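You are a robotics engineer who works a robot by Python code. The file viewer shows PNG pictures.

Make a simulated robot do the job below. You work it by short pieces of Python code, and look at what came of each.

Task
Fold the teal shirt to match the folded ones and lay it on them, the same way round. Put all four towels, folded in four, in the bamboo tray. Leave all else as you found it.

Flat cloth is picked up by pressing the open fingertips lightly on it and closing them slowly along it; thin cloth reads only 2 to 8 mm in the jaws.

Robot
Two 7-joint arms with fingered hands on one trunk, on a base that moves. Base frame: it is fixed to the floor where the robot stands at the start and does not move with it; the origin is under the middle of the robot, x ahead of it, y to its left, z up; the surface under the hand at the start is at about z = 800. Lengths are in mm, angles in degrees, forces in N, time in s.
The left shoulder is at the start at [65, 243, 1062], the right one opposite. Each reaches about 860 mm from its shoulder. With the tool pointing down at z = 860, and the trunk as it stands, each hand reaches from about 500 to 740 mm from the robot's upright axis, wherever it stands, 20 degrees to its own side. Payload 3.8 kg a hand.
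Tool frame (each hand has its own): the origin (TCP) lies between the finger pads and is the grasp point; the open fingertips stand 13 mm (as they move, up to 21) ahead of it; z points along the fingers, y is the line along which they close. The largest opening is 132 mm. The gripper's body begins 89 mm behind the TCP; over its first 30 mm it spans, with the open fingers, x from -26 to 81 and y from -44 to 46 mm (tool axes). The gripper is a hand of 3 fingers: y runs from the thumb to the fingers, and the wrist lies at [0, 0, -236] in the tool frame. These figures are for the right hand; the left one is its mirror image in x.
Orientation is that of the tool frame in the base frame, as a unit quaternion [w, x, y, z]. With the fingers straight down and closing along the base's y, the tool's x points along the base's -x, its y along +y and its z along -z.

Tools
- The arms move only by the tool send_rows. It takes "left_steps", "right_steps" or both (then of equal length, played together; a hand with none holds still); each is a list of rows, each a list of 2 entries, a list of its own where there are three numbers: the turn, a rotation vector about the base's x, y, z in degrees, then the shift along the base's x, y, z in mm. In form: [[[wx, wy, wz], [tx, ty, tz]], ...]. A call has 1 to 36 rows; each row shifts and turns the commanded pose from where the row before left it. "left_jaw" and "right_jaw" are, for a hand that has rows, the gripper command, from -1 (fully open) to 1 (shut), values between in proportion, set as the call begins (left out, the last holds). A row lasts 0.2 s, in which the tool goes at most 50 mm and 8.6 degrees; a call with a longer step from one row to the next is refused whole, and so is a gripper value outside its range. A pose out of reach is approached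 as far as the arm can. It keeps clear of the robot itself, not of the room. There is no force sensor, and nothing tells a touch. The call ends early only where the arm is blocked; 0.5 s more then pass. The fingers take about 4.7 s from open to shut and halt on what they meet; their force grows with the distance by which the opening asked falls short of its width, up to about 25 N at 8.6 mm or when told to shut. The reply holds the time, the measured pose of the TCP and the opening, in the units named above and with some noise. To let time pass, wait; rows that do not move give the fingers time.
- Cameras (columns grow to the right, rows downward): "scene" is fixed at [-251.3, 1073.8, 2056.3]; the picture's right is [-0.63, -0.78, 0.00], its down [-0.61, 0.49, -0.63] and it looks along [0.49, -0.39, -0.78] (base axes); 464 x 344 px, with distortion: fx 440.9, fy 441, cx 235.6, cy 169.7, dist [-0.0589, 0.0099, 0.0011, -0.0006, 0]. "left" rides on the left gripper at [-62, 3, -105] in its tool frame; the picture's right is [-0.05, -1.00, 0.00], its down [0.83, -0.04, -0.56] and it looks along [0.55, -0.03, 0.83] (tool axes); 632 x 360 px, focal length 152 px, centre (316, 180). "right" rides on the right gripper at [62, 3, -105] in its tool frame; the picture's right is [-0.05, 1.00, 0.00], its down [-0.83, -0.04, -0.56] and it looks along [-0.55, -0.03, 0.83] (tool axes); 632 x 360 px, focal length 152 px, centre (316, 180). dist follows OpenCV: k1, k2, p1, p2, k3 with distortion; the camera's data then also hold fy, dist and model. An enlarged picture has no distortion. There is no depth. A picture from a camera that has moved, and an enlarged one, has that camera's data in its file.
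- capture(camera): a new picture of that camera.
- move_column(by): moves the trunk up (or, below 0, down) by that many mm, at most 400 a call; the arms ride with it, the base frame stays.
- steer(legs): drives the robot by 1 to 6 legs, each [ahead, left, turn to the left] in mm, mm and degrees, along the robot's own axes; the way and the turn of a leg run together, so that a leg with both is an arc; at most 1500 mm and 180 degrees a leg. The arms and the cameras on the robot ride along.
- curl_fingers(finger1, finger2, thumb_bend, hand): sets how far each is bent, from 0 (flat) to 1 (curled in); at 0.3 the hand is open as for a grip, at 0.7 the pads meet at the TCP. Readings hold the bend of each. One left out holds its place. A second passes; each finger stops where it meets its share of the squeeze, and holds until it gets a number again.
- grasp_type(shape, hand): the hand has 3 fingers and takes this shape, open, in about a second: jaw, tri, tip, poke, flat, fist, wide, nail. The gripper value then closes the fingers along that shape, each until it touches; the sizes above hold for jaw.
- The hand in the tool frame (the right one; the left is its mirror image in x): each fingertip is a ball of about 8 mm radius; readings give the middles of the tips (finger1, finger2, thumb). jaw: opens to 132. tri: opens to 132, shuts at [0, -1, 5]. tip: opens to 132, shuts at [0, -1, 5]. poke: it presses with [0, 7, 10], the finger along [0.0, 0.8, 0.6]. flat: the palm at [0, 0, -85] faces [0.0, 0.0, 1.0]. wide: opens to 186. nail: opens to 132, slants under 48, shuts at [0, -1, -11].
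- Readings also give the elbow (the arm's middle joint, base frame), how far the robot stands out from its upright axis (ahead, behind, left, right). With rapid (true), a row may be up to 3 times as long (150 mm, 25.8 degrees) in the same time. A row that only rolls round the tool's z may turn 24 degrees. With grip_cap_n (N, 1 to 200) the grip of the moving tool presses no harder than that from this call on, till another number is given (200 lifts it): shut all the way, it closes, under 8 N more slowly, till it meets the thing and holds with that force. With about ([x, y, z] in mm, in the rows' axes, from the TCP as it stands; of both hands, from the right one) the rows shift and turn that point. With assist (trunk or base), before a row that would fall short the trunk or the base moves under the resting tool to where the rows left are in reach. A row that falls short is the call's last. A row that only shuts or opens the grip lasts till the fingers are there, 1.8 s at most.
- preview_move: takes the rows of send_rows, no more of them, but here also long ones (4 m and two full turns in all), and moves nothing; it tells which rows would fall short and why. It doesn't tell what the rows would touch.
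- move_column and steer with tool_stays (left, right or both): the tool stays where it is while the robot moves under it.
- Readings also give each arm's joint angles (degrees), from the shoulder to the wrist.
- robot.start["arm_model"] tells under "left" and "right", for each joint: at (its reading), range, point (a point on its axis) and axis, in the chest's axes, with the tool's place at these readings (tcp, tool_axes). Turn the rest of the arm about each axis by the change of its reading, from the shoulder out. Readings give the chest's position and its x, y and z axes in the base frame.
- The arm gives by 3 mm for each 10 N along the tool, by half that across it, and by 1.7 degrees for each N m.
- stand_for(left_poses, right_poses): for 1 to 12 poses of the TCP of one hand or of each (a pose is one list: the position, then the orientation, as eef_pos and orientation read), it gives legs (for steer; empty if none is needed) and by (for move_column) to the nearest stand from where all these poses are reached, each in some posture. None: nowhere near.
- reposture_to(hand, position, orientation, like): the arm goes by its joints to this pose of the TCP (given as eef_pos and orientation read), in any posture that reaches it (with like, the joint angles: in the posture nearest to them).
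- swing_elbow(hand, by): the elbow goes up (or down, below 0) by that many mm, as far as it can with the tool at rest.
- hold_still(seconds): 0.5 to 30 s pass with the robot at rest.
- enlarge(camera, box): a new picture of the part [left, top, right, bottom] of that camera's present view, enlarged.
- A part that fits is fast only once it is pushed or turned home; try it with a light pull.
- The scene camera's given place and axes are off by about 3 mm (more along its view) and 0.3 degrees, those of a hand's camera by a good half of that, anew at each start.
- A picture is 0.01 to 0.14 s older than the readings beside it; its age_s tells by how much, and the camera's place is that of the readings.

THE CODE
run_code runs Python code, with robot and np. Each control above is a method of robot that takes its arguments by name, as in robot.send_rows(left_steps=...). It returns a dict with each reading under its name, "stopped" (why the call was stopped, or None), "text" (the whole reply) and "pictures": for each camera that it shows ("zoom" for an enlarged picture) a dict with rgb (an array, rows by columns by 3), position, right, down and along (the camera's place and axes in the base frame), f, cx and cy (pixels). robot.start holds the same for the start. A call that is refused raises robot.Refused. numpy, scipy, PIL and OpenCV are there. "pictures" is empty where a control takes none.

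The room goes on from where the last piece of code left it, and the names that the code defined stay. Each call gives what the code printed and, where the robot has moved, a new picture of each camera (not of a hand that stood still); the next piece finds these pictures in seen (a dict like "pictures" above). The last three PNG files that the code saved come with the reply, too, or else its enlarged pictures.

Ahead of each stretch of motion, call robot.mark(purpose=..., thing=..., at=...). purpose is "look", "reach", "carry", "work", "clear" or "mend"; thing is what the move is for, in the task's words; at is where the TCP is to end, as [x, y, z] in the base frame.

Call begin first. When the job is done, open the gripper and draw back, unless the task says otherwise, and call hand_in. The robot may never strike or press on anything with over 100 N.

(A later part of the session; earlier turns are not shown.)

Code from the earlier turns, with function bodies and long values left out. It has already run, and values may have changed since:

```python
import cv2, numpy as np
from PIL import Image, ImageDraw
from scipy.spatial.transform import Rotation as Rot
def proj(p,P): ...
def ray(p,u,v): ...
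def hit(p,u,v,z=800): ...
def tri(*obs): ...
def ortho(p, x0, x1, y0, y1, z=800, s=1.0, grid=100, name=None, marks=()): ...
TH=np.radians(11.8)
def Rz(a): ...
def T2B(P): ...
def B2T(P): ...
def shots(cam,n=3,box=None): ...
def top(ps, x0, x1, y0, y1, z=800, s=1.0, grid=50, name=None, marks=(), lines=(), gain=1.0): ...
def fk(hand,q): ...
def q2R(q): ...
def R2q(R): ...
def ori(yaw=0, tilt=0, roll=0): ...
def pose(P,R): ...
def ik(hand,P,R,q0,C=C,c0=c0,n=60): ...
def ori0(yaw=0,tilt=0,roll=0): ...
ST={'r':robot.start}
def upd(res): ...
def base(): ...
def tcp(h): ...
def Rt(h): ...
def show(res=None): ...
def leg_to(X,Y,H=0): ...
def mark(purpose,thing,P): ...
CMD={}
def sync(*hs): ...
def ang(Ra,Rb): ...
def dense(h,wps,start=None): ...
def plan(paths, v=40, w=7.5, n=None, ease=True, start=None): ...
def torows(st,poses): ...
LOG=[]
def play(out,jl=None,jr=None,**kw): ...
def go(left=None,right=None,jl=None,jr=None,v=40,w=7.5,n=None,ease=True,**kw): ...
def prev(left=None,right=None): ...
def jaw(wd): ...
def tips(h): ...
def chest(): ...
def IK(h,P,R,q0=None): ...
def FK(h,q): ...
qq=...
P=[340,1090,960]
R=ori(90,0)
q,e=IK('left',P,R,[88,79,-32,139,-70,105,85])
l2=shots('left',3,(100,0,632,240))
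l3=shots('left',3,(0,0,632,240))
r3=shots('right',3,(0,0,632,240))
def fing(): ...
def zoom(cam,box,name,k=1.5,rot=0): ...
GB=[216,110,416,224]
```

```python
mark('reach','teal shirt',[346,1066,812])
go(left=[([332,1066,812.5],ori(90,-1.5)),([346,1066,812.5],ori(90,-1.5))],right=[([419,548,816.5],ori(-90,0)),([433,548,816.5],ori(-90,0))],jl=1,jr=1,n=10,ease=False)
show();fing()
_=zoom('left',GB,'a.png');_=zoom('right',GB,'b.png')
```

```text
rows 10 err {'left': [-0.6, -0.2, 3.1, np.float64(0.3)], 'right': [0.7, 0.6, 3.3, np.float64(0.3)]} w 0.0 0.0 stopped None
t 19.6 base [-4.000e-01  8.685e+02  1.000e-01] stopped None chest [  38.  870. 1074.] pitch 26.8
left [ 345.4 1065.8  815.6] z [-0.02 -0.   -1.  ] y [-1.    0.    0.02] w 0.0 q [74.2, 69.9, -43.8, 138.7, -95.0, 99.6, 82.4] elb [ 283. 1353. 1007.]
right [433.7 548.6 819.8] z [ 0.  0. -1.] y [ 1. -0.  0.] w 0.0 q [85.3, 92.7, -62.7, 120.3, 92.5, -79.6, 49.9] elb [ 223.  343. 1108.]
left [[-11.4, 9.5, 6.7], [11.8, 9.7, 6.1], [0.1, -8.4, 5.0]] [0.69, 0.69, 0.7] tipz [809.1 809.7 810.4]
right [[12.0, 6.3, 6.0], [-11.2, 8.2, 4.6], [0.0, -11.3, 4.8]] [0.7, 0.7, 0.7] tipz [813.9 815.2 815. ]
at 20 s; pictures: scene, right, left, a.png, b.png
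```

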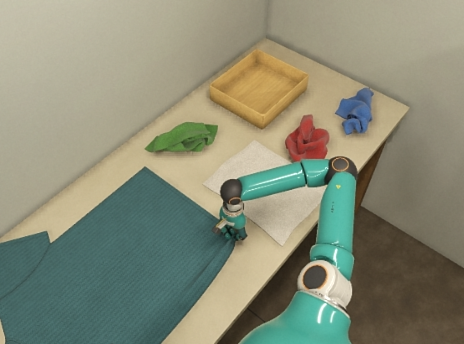

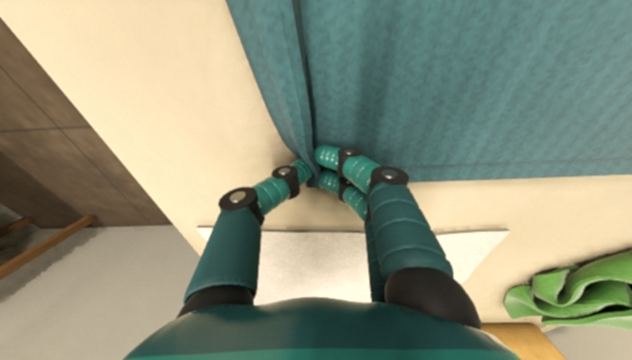

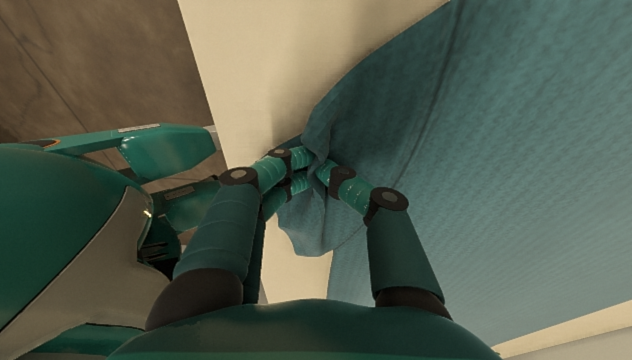

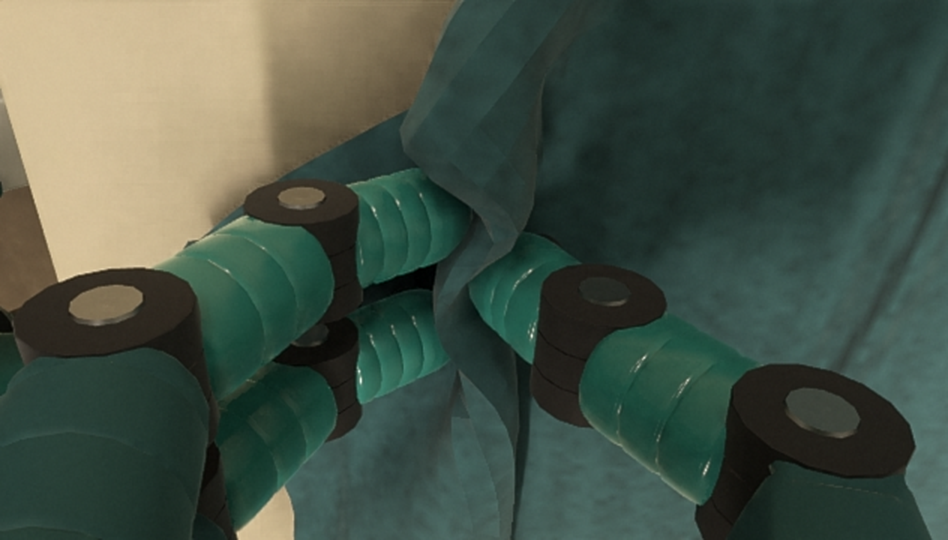

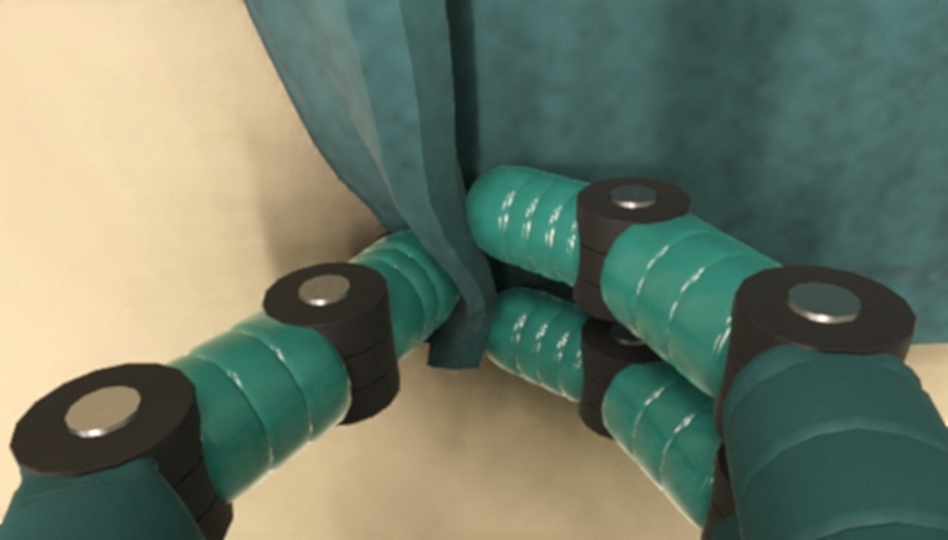

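```python
mark('work','teal shirt',[645,1066,828])
def arc(P0,P1,hgt,R0f,n=8):
    P0=np.array(P0,float);P1=np.array(P1,float);o=[]
    for i in range(1,n+1):
        t=i/n;f=np.pi*t;P=P0+(P1-P0)*(0.75*(1-np.cos(f))/2+0.25*t);P[2]+=hgt*np.sin(f);o.append((P,R0f(t)))
    return o
Lw=arc([346,1066,815.5],[645,1066,828],118,lambda t:ori(90,-8*t))
Rw=arc([433,548,819.8],[562,548,829],48,lambda t:ori(-90,-25*t))
prev(left=Lw,right=Rw)
```

```text
every row is in reach
left fingertips at the last pose, as now bent (base frame): [[401.0, 1185.0, 824.0], [405.0, 1161.0, 824.0], [420.0, 1176.0, 822.0]]
right fingertips at the last pose, as now bent (base frame): [[440.0, 664.0, 821.0], [447.0, 641.0, 821.0], [426.0, 649.0, 829.0]]
at 20 s; pictures: scene
```

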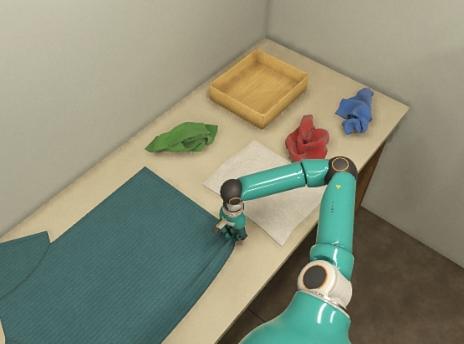

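```python
go(left=Lw,right=Rw,v=28)
show()
sc=shots('scene',3,(0,140,280,344));l=shots('left',3,(0,0,632,300));r=shots('right',3,(0,0,632,300))
_=top(sc,300,1050,450,1300,z=805,s=1.3,name='a.png')
_=top(l,330,950,450,1250,z=805,s=1.5,name='b.png')
_=top(r,400,750,450,700,z=805,s=2.5,name='c.png')
```

```text
rows 17 err {'left': [-0.6, -0.4, 0.3, np.float64(0.3)], 'right': [-0.8, 0.3, 0.5, np.float64(0.2)]} w 0.0 0.0 stopped None
t 23.6 base [-5.000e-01  8.686e+02  1.000e-01] stopped None chest [  39.  870. 1075.] pitch 26.7
left [ 644.4 1065.6  828.3] z [-0.14 -0.   -0.99] y [-0.99  0.    0.14] w 0.0 q [106.9, 41.4, -67.9, 46.3, -91.1, 97.2, 27.8] elb [ 400. 1179. 1063.]
right [561.2 548.3 829.5] z [-0.42 -0.   -0.91] y [ 0.91 -0.   -0.42] w 0.0 q [101.2, 55.6, -69.6, 51.5, 97.2, -110.5, 19.7] elb [ 371.  483. 1061.]
at 24 s; pictures: scene, right, left, a.png, b.png, c.png
```

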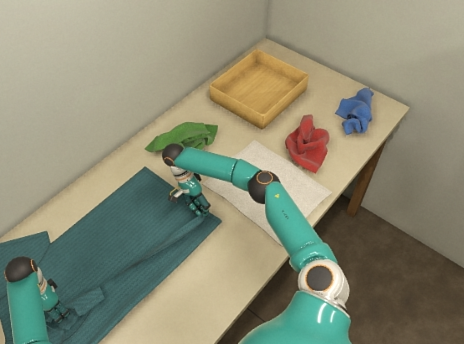

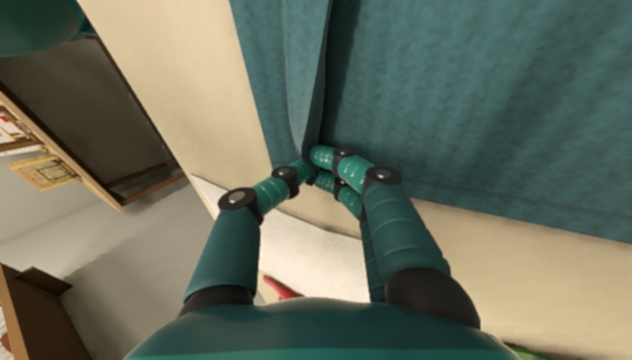

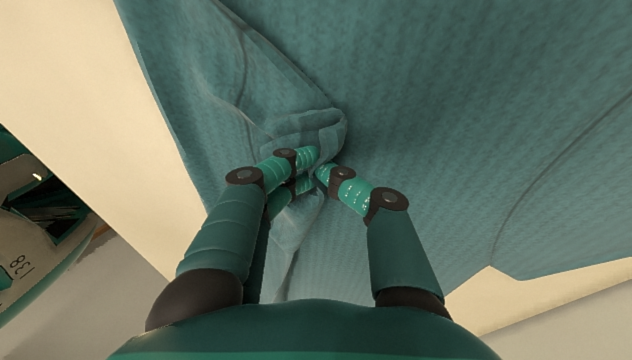

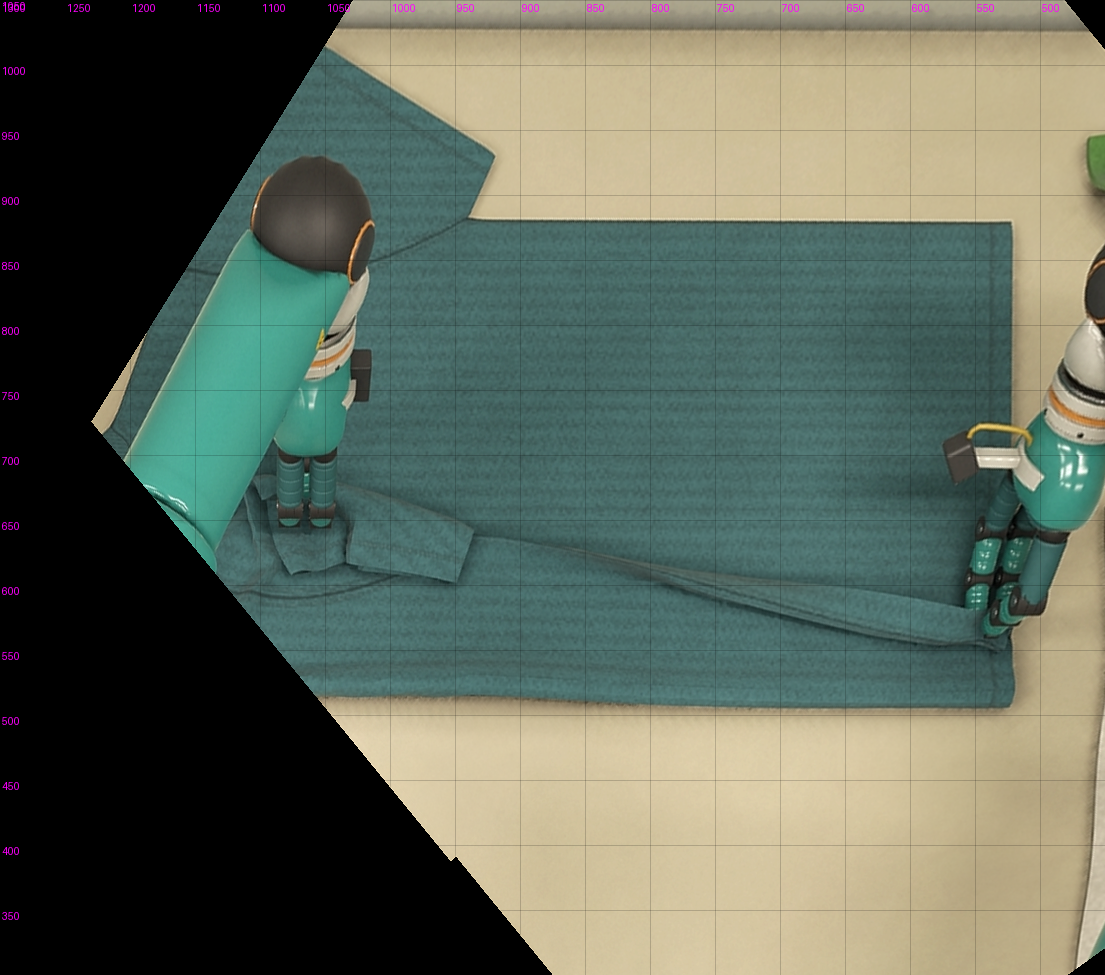

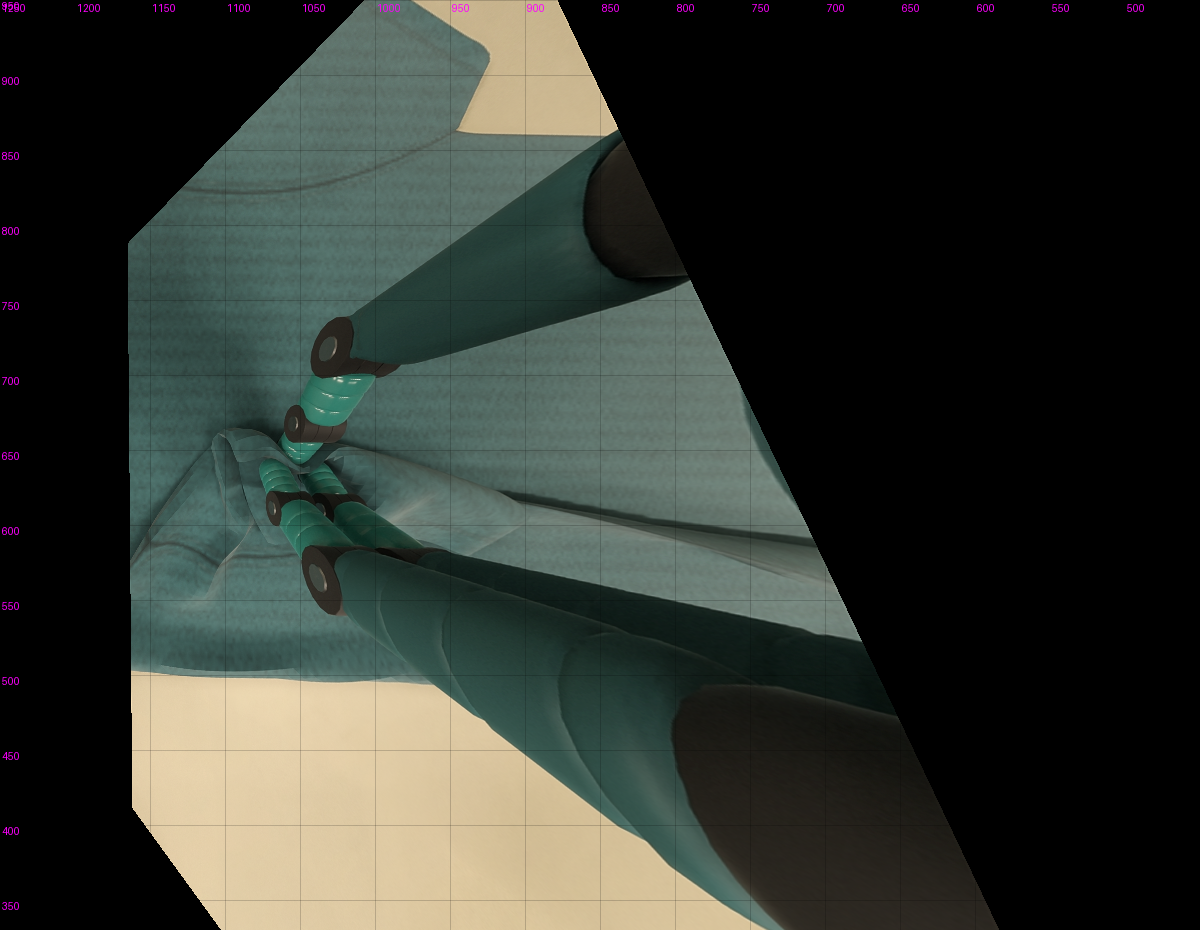

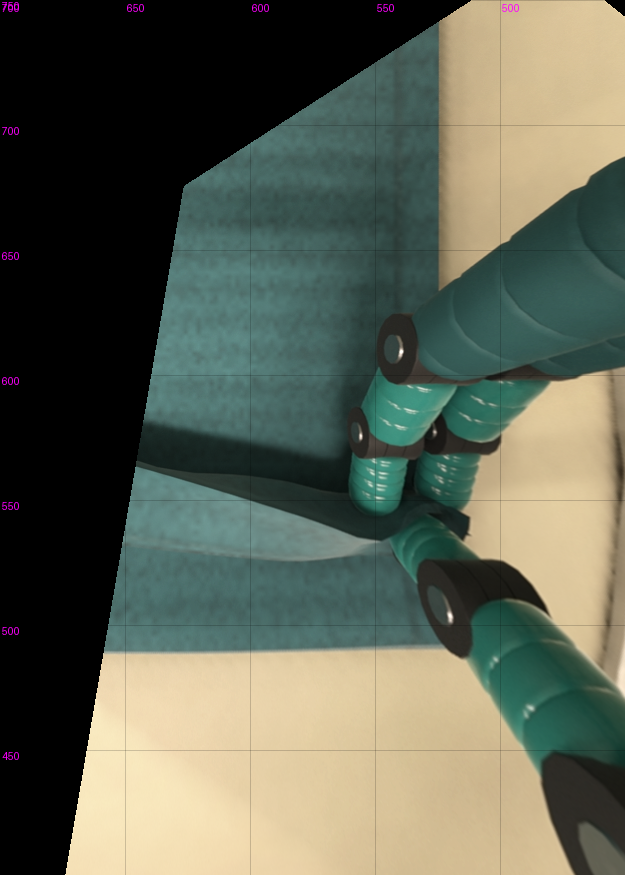

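```python
mark('clear','teal shirt',[700,1066,900])
def seq(*parts):
    # concatenate plans; parts are (paths, kwargs)
    st=dict(CMD);out={}
    for paths,kw in parts:
        o=plan(paths,start=st,**kw)
        for h in o: out.setdefault(h,[]).extend(o[h]);st[h]=o[h][-1]
    return out
o=seq(({'left':[([646,1066,830],ori(90,-8))],'right':[([563,548,834],ori(-90,-25))]},dict(n=3,ease=False)),
      ({'left':[([685,1066,833],ori(90,0)),([715,1066,900],ori(90,12))],'right':[([600,548,838],ori(-90,-18)),([640,548,900],ori(-90,0))]},dict(n=9)))
play(o,jl=jaw(36),jr=jaw(36))
show()
sc=shots('scene',3,(0,140,280,344));l=shots('left',3,(0,0,632,300));r=shots('right',3,(0,0,632,300))
_=top(sc,400,1050,450,1300,z=803,s=1.5,name='a.png')
_=top(l,400,1050,450,1250,z=801,s=1.5,name='b.png')
_=top(r,400,950,450,700,z=805,s=2,name='c.png')
```

```text
rows 12 err {'left': [-0.5, -1.3, 1.3, np.float64(0.2)], 'right': [0.1, -0.2, 0.7, np.float64(0.3)]} w 36.0 38.4 stopped None
t 26.4 base [-4.000e-01  8.685e+02  1.000e-01] stopped None chest [  39.  870. 1073.] pitch 26.9
left [ 714.5 1064.7  901.3] z [ 0.21 -0.   -0.98] y [-0.98 -0.   -0.21] w 36.0 q [112.6, 45.8, -67.4, 52.3, -98.2, 86.4, 31.0] elb [ 396. 1193. 1098.]
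right [640.1 547.8 900.7] z [-0.  0. -1.] y [ 1. -0. -0.] w 38.4 q [107.9, 62.8, -67.0, 61.1, 91.0, -96.6, 23.3] elb [ 358.  460. 1103.]
at 26 s; pictures: scene, right, left, a.png, b.png, c.png
```

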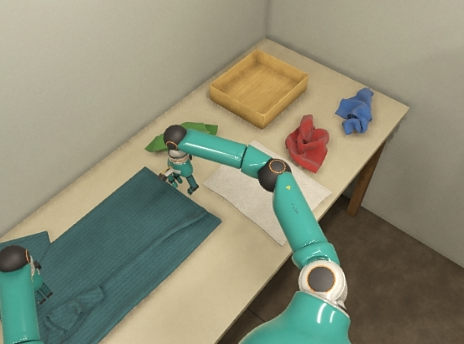

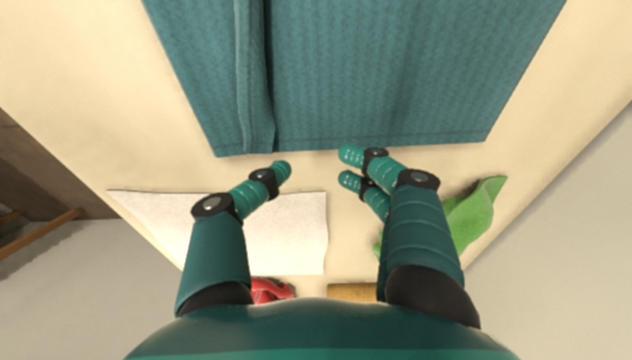

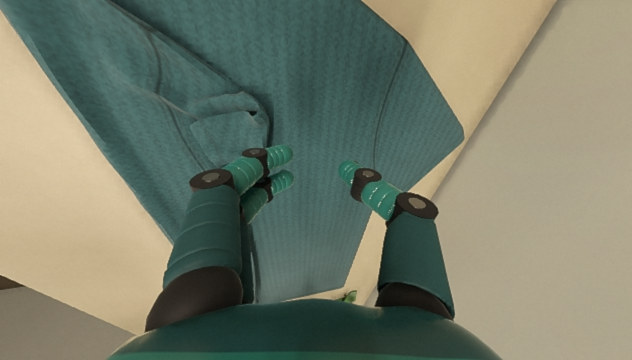

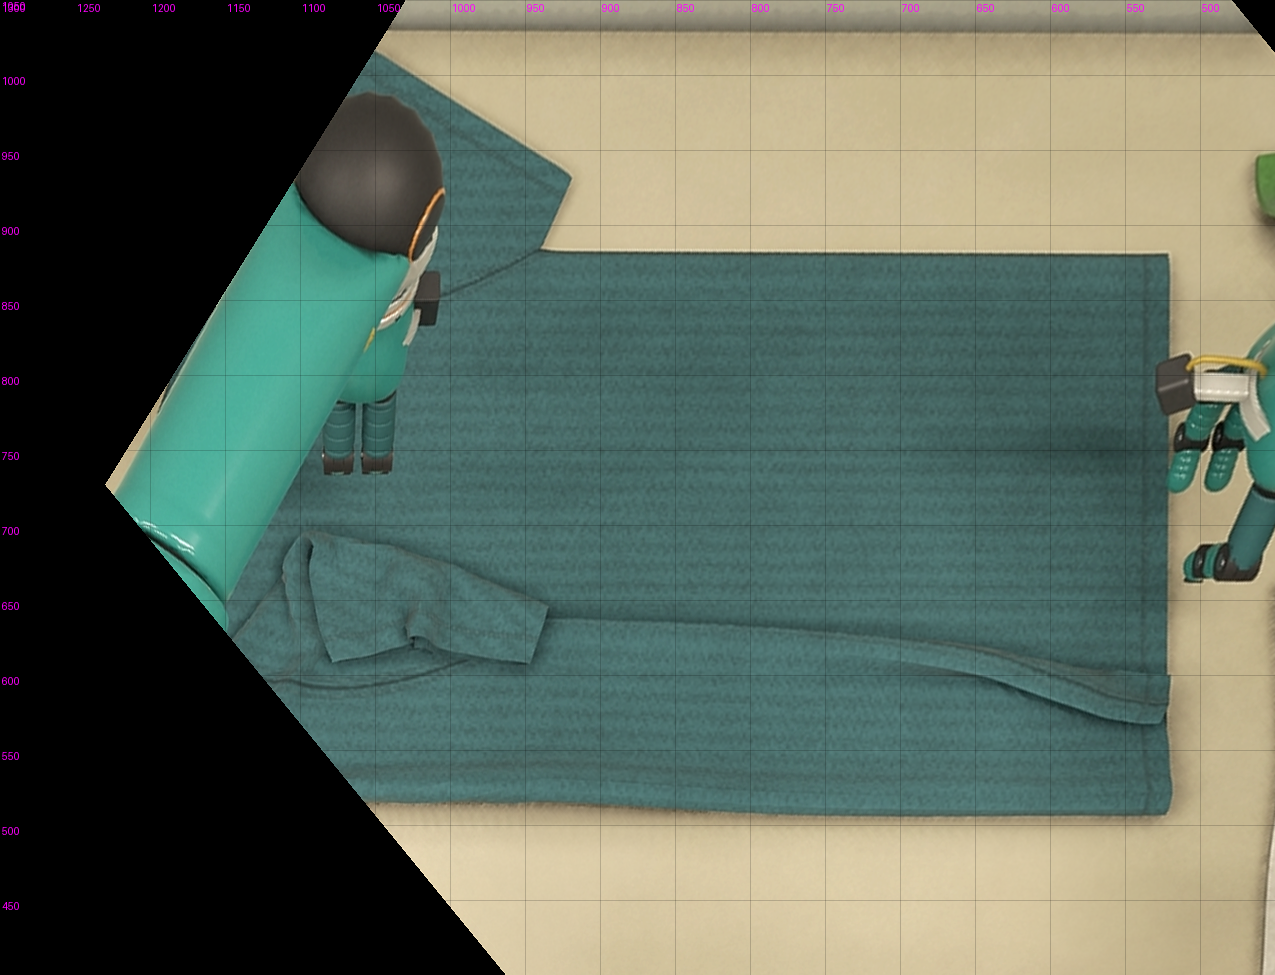

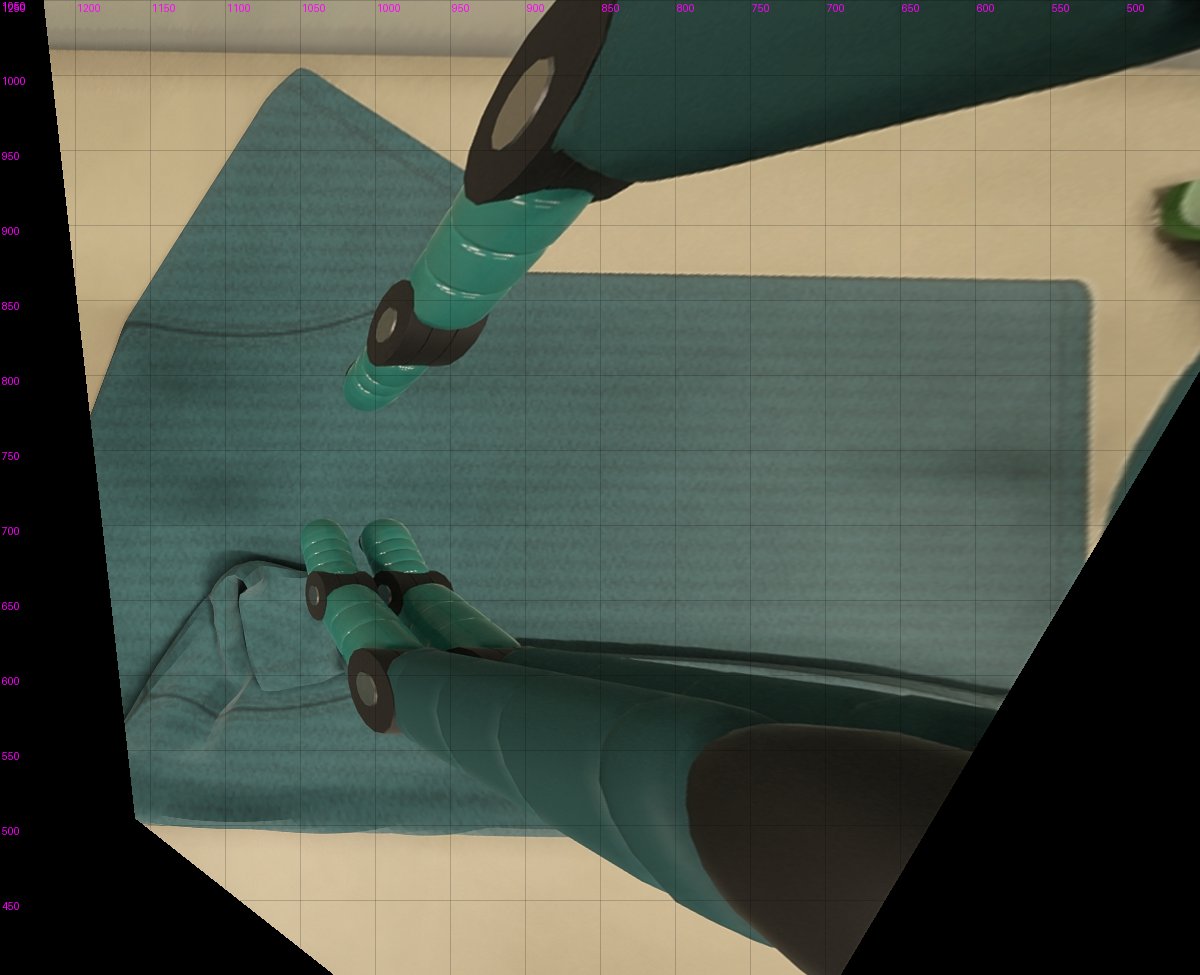

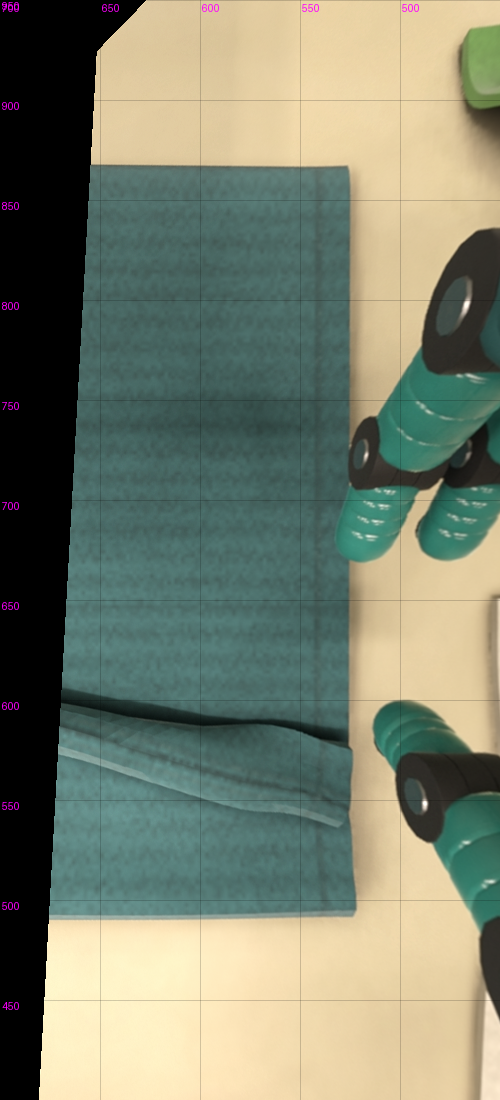

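```python
def side(ps,Y,x0,x1,z0,z1,s=1.5,name='a.png'):
    W=int((x1-x0)*s);H=int((z1-z0)*s)
    xx,zz=np.meshgrid(x0+(np.arange(W)+.5)/s,z1-(np.arange(H)+.5)/s)
    P=T2B(np.stack([xx,np.full_like(xx,Y),zz],-1));acc=np.zeros((H,W,3));wt=np.zeros((H,W))
    for p in ps:
        uv=proj(p,P).astype(np.float32);h,w=p['rgb'].shape[:2]
        m=np.clip(np.minimum(np.minimum(uv[...,0],w-1-uv[...,0]),np.minimum(uv[...,1],h-1-uv[...,1])),0,30)
        acc+=cv2.remap(p['rgb'],uv[...,0],uv[...,1],cv2.INTER_CUBIC)*m[...,None];wt+=m
    im=Image.fromarray(np.clip(1.5*acc/np.maximum(wt,1e-9)[...,None],0,255).astype(np.uint8));d=ImageDraw.Draw(im,'RGBA')
    for x in range(x0,x1+1,50): d.line([((x-x0)*s,0),((x-x0)*s,H)],fill=(255,255,255,70));d.text(((x-x0)*s+2,2),str(x),fill=(255,0,255,255))
    for z in range(z0,z1+1,50): d.line([(0,(z1-z)*s),(W,(z1-z)*s)],fill=(255,255,255,70));d.text((2,(z1-z)*s),str(z),fill=(255,0,255,255))
    im.save(name)
side([LOG[1]['pictures']['left']],868,-200,350,400,1000,name='a.png')
side([LOG[0]['pictures']['left']],868,-200,350,400,1000,name='b.png')
Cc,cc=chest()
for bx in(130,150,165):
  for h,P,yaw,tl in[('right',[848,548,816],-90,0),('right',[852,548,816],0,10),('left',[900,1060,816],180,15),('left',[930,1050,816],180,20),('left',[930,1050,816],180,30),('left',[960,1050,816],180,35),('left',[960,1050,816],180,45)]:
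    q,e=IK(h,np.array(P)-[bx,0,0],ori(yaw,tl));print(bx,h,P,yaw,tl,q.round(0),round(e,1))
```

```text
Traceback (most recent call last):
  File "code18", line 14, in <module>
    side([LOG[1]['pictures']['left']],868,-200,350,400,1000,name='a.png')
          ~~~~~~~~~~~~~~~~~~^^^^^^^^
KeyError: 'left'
at 26 s; pictures: none, as the robot has not moved
```

```python
side(l3,868,-200,350,400,1000,name='a.png')
side(l2,868,-200,350,400,1000,name='b.png')
for bx in(130,150,165):
  for h,P,yaw,tl in[('right',[848,548,816],-90,0),('right',[852,548,816],0,10),('left',[900,1060,816],180,15),('left',[930,1050,816],180,20),('left',[930,1050,816],180,30),('left',[960,1050,816],180,35),('left',[960,1050,816],180,45)]:
    q,e=IK(h,np.array(P)-[bx,0,0],ori(yaw,tl));print(bx,h,P,yaw,tl,q.round(0),round(e,1))
```

```text
130 right [848, 548, 816] -90 0 [111.  33. -73.   2.  89. -86.  -7.] 11.9
130 right [852, 548, 816] 0 10 [104.  51. -69.  41.  86. -78. -77.] 0.1
130 left [900, 1060, 816] 180 15 [ 112.   25.  -66.   11. -101.   72.  100.] 2.2
130 left [930, 1050, 816] 180 20 [111.  28. -75.  19. -96.  65. 106.] 12.6
130 left [930, 1050, 816] 180 30 [ 104.   36.  -66.   41. -113.   61.  120.] 0.1
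130 left [960, 1050, 816] 180 35 [ 105.   31.  -65.   29. -114.   54.  115.] 0.4
130 left [960, 1050, 816] 180 45 [  99.   39.  -65.   49. -130.   49.  133.] 0.1
150 right [848, 548, 816] -90 0 [107.  43. -70.  25.  87. -88.   5.] 0.4
150 right [852, 548, 816] 0 10 [102.  56. -69.  53.  85. -78. -71.] 0.3
150 left [900, 1060, 816] 180 15 [ 107.   36.  -66.   38. -104.   76.  114.] 0.4
150 left [930, 1050, 816] 180 20 [ 109.   30.  -66.   26. -106.   69.  110.] 0.2
150 left [930, 1050, 816] 180 30 [ 102.   41.  -66.   53. -116.   63.  127.] 0.4
150 left [960, 1050, 816] 180 35 [ 102.   38.  -66.   45. -118.   57.  125.] 0.3
150 left [960, 1050, 816] 180 45 [  96.   43.  -64.   59. -134.   52.  138.] 0.2
165 right [848, 548, 816] -90 0 [104.  50. -69.  39.  88. -88.  12.] 0.1
165 right [852, 548, 816] 0 10 [100.  60. -69.  60.  85. -78. -67.] 0.1
165 left [900, 1060, 816] 180 15 [ 105.   41.  -66.   47. -105.   77.  120.] 0.5
165 left [930, 1050, 816] 180 20 [ 106.   36.  -66.   40. -107.   71.  118.] 0.0
165 left [930, 1050, 816] 180 30 [ 101.   44.  -65.   60. -117.   65.  131.] 0.0
165 left [960, 1050, 816] 180 35 [ 101.   41.  -66.   53. -120.   59.  130.] 0.0
165 left [960, 1050, 816] 180 45 [  95.   45.  -63.   65. -136.   54.  142.] 0.0
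at 26 s; pictures: a.png, b.png
```

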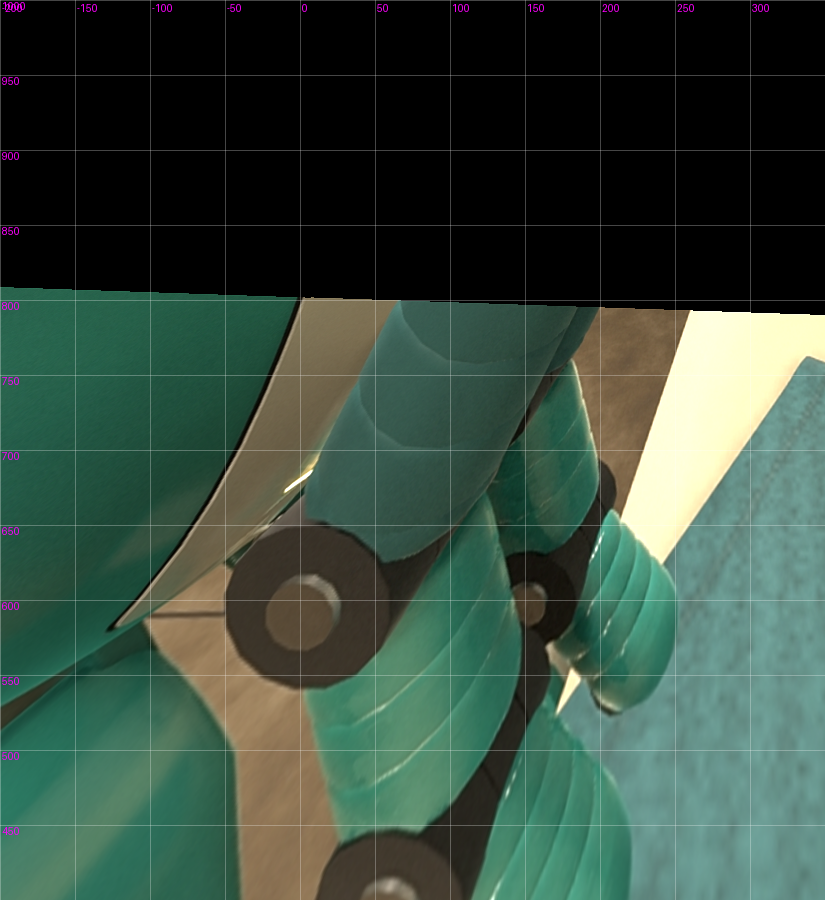

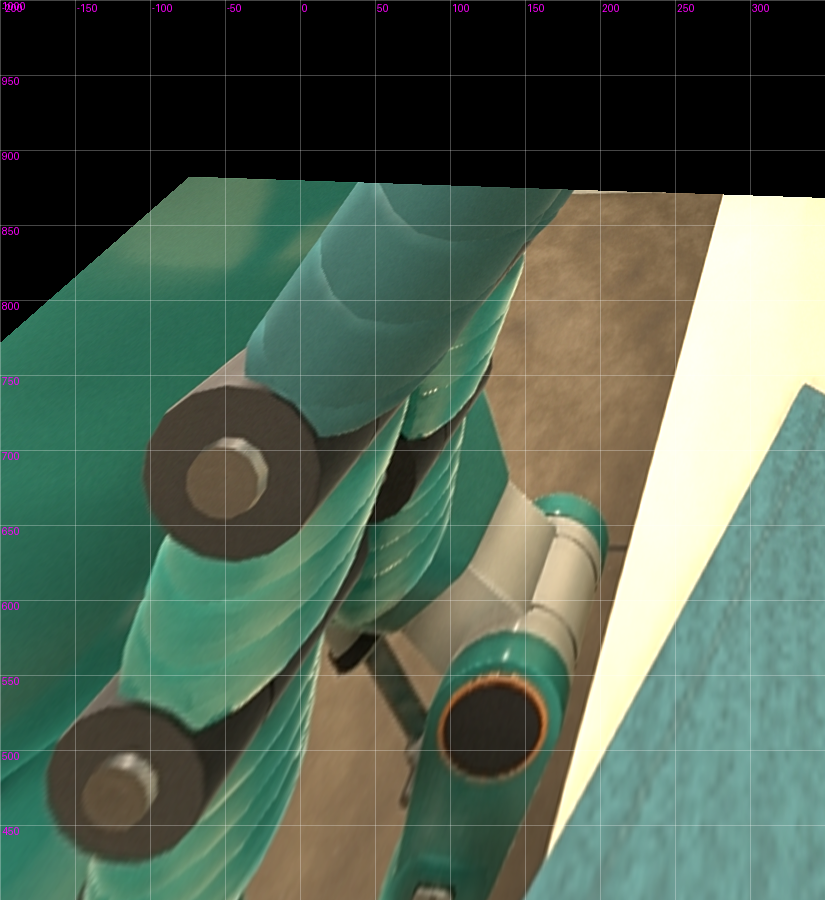

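```python
mark('reach','teal shirt',[940,1050,870])
res=upd(robot.steer(legs=[leg_to(150,868,0)]));show();sync()
prev(left=[([940,1050,870],ori(0,28)),([940,1050,816],ori(0,28))],right=[([848,546,870],ori(-90,0)),([848,546,816],ori(-90,0))])
```

```text
t 28.1 base [1.445e+02 8.669e+02 1.000e-01] stopped None chest [ 187.  869. 1073.] pitch 26.9
left [ 862.4 1063.5  900.2] z [ 0.21 -0.   -0.98] y [-0.98  0.   -0.21] w 36.0 q [112.5, 45.9, -67.4, 52.2, -98.2, 86.3, 30.9] elb [ 544. 1192. 1097.]
right [786.4 546.2 900.1] z [-0.  0. -1.] y [ 1.   -0.01 -0.  ] w 38.4 q [107.8, 62.7, -66.9, 61.2, 91.0, -96.6, 23.3] elb [ 503.  458. 1103.]
every row is in reach
left fingertips at the last pose, as now bent (base frame): [[712.0, 1248.0, 818.0], [691.0, 1244.0, 806.0], [712.0, 1194.0, 813.0]]
right fingertips at the last pose, as now bent (base frame): [[741.0, 725.0, 811.0], [747.0, 702.0, 811.0], [690.0, 702.0, 812.0]]
at 28 s; pictures: scene, right, left
```

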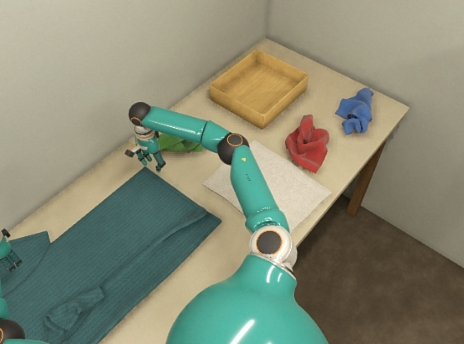

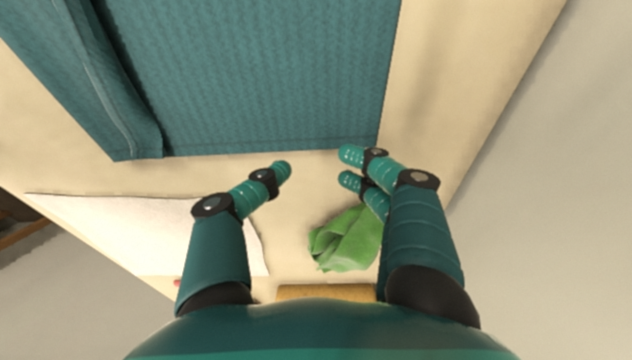

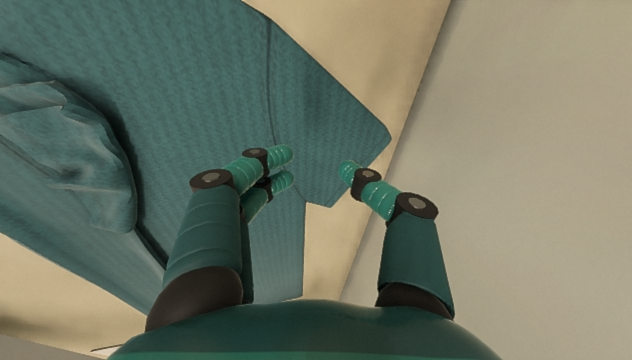

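```python
l=shots('left',3,(0,0,632,260));r=shots('right',3,(0,0,632,200))
_=top(l,600,1050,880,1220,z=802,s=2,name='a.png')
_=top(r,450,950,450,680,z=805,s=2,name='b.png')
def tipsof(h,wd):
    y=wd/2+8.3
    return np.array([[12,y,5],[-12,y,5],[0,-y,4.0]])
def level(h,wd,yaw,tilt,P,zc,cap=14,roll0=0):
    # orientation with thumb and lower finger level; returns TCP pose with the mid of those tips over P and lowest tip centre at zc
    T=tipsof(h,wd);best=None
    Rb=Rz(-TH)@ori(yaw,tilt,roll0);axis=np.cross([0,0,1],Rb[:,1]);axis/=np.linalg.norm(axis)
    for a in np.arange(-cap,cap+.01,.25):
        R=Rot.from_rotvec(axis*np.radians(a)).as_matrix()@Rb;z=(T@R.T)[:,2];d=abs(min(z[0],z[1])-z[2])
        if best is None or d<best[0]:best=(d,R,z.min(),a)
    d,R,zm,a=best
    return np.array([P[0],P[1],zc-zm]),Rz(TH)@R
for wd in(44,30,15,0):
    p,R=level('left',wd,0,28,[940,1050],810);print(wd,p,(tipsof('left',wd)@(Rz(-TH)@R).T+p).round(0).tolist())
```

```text
44 [ 940.         1050.          816.80946491] [[932.0, 1081.0, 810.0], [953.0, 1080.0, 821.0], [942.0, 1020.0, 810.0]]
30 [ 940.         1050.          816.74015248] [[932.0, 1074.0, 810.0], [953.0, 1073.0, 821.0], [942.0, 1027.0, 810.0]]
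15 [ 940.         1050.          816.67532304] [[932.0, 1068.0, 810.0], [953.0, 1065.0, 821.0], [942.0, 1035.0, 810.0]]
0 [ 940.         1050.          817.74196466] [[932.0, 1060.0, 810.0], [953.0, 1058.0, 821.0], [942.0, 1043.0, 812.0]]
at 28 s; pictures: a.png, b.png
```

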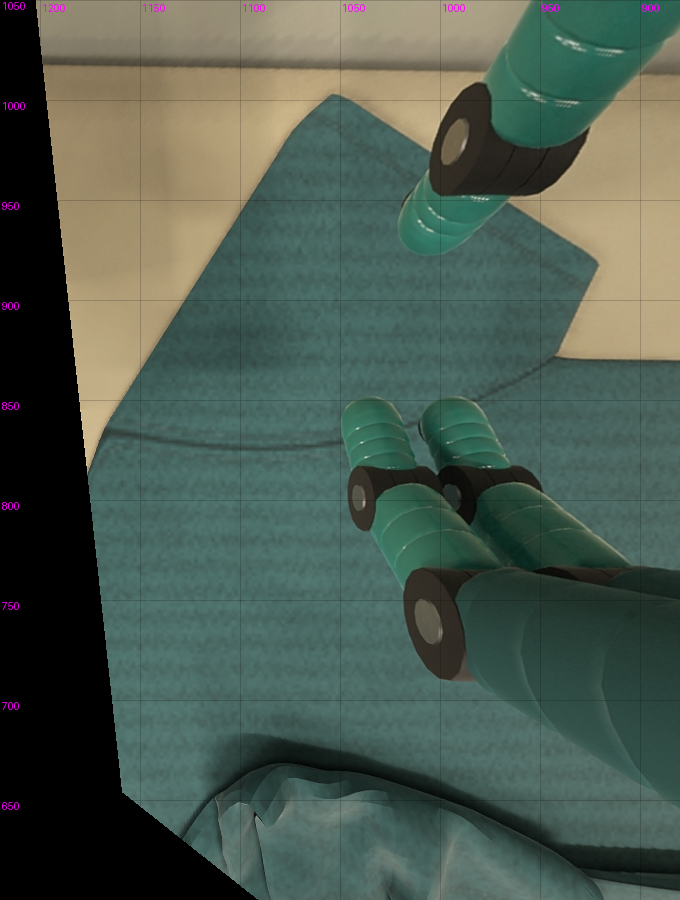

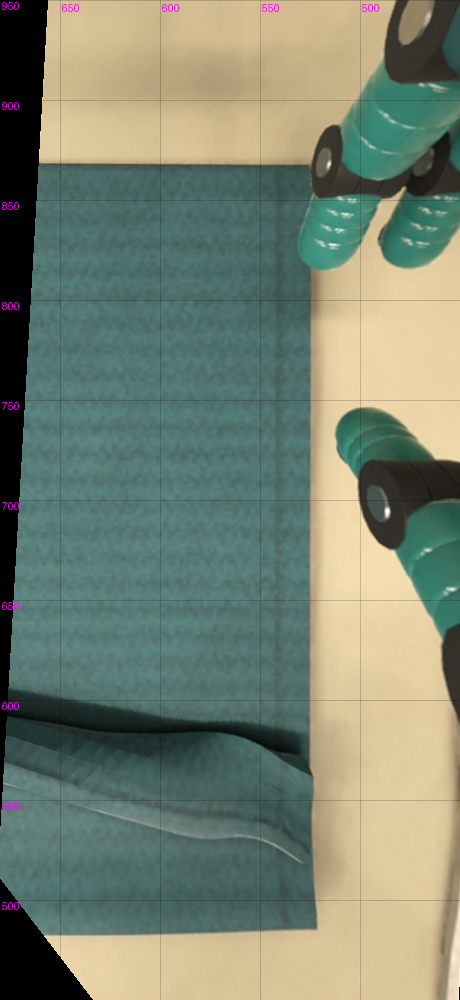

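```python
mark('reach','teal shirt',[945,1050,815])
pl,Rl=level('left',44,0,28,[945,1050],808.5)
go(left=[(pl+[-5,0,45],Rl),(pl+[0,0,10],Rl),(pl,Rl)],right=[([843,545,862],ori(-90,0)),([844,545,827],ori(-90,0)),([844,545,817],ori(-90,0))],jl=jaw(44),jr=jaw(26),n=18)
show();fing()
_=zoom('left',GB,'a.png');_=zoom('right',GB,'b.png')
```

```text
rows 18 err {'left': [-0.4, -0.2, 0.3, np.float64(0.2)], 'right': [-0.7, -0.8, 0.1, np.float64(0.3)]} w 43.7 26.4 stopped None
t 32.2 base [1.449e+02 8.669e+02 1.000e-01] stopped None chest [ 186.  869. 1073.] pitch 26.9
left [ 944.6 1049.8  815.6] z [ 0.47  0.09 -0.88] y [0.   0.99 0.11] w 43.7 q [109.0, 33.3, -77.4, 35.8, -107.8, 62.0, -59.9] elb [ 555. 1130. 1053.]
right [843.3 544.2 817.1] z [-0.  0. -1.] y [ 1.  0. -0.] w 26.4 q [106.8, 42.9, -67.5, 23.8, 85.2, -89.1, 3.9] elb [ 546.  553. 1062.]
left [[-11.8, 30.0, 5.5], [12.4, 30.1, 4.8], [0.4, -31.3, 3.7]] [0.57, 0.57, 0.57] tipz [819.5 808.8 808.8]
right [[12.6, 20.8, 4.9], [-11.9, 20.6, 4.9], [-0.3, -23.1, 4.0]] [0.62, 0.62, 0.62] tipz [812.1 812.1 813.2]
at 32 s; pictures: scene, right, left, a.png, b.png
```

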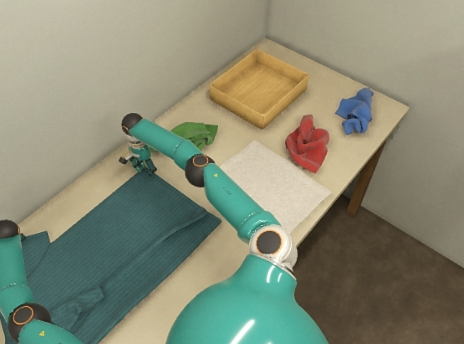

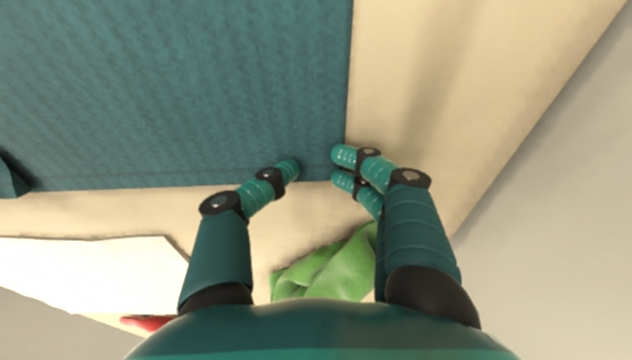

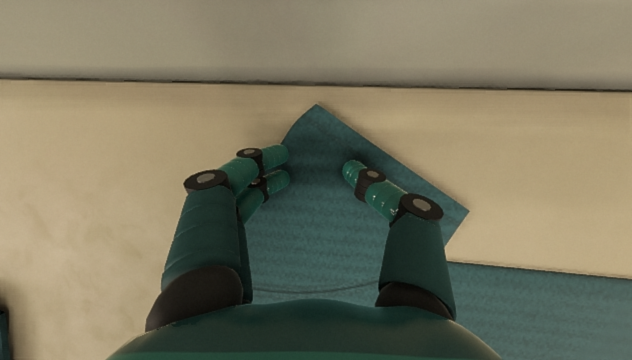

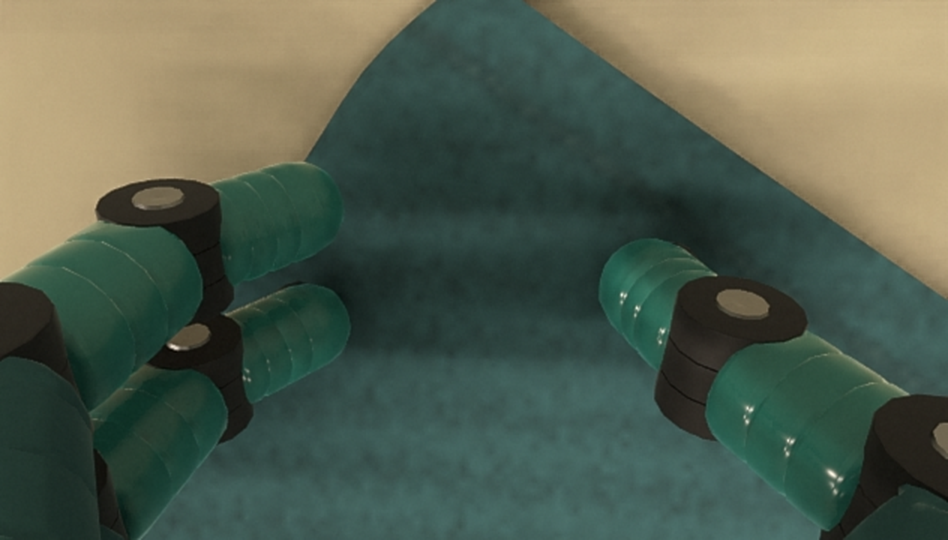

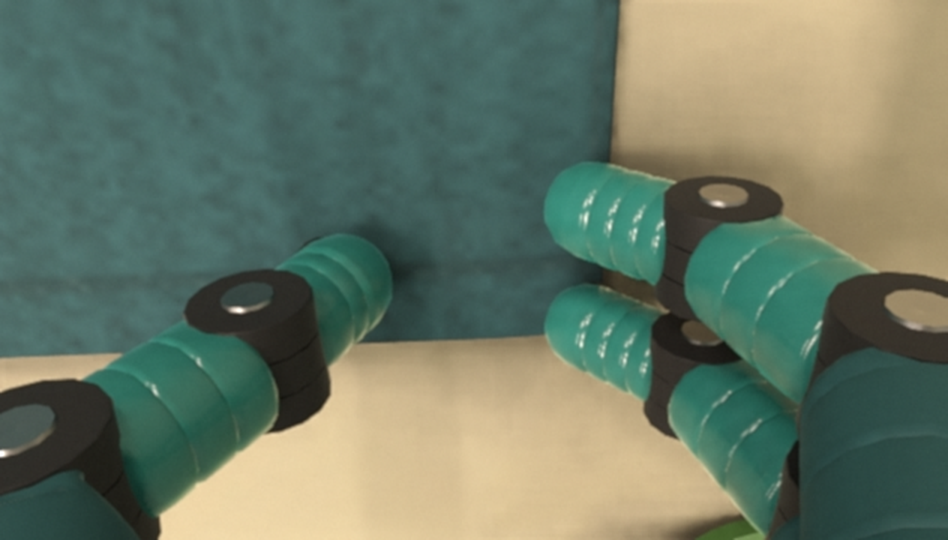

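```python
go(left=[(CMD['left'][0]-[0,0,3.5],Rl)],right=[(CMD['right'][0]-[0,0,3.5],ori(-90,1.5))],n=2)
fing()
```

```text
rows 2 err {'left': [0.0, -0.3, 3.4, np.float64(0.3)], 'right': [-0.7, -0.3, 2.3, np.float64(0.4)]} w 44.3 26.4 stopped None
left [[-11.8, 30.0, 5.5], [12.4, 30.1, 4.8], [0.4, -31.3, 3.7]] [0.57, 0.57, 0.57] tipz [819.  808.3 808.5]
right [[12.6, 20.8, 4.9], [-11.9, 20.6, 4.9], [-0.3, -23.1, 4.0]] [0.62, 0.62, 0.62] tipz [811.3 811.4 811.3]
at 33 s; pictures: scene
```

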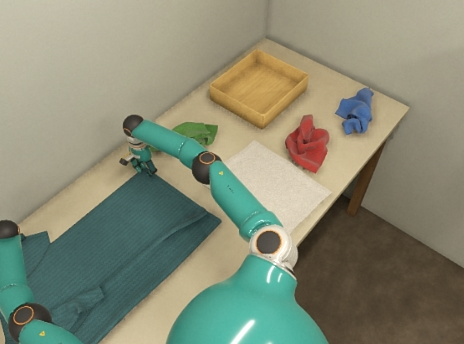

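```python
mark('reach','teal shirt',[945,1050,813])
Lw=[level('left',wd,0,28,[945,1050],805.8) for wd in(30,16,4,4)]
Rw=[([x,545,813.8],ori(-90,1.5)) for x in(838,833,833,833)]
o={'left':[],'right':[]}
for wd,x in zip((33,27,22,16,11,6,3,3),(840,837,834,833,833,833,833,833)):
    o['left'].append(level('left',wd,0,28,[945,1050],805.8));o['right'].append((np.array([x,545,813.8]),ori(-90,1.5)))
play(o,jl=1,jr=1)
fing()
_=zoom('left',GB,'a.png');_=zoom('right',GB,'b.png')
```

```text
rows 8 err {'left': [-0.2, 1.8, 3.1, np.float64(0.1)], 'right': [-0.4, 0.1, 3.6, np.float64(0.3)]} w 0.0 0.0 stopped None
left [[-12.6, 4.3, 5.1], [11.7, 6.0, 5.6], [0.0, -12.0, 4.0]] [0.71, 0.7, 0.69] tipz [818.7 807.6 810. ]
right [[12.1, 4.6, 5.9], [-11.4, 4.6, 6.8], [0.1, -8.0, 5.0]] [0.71, 0.71, 0.7] tipz [811.6 810.8 812.2]
at 36 s; pictures: scene, right, left, a.png, b.png
```

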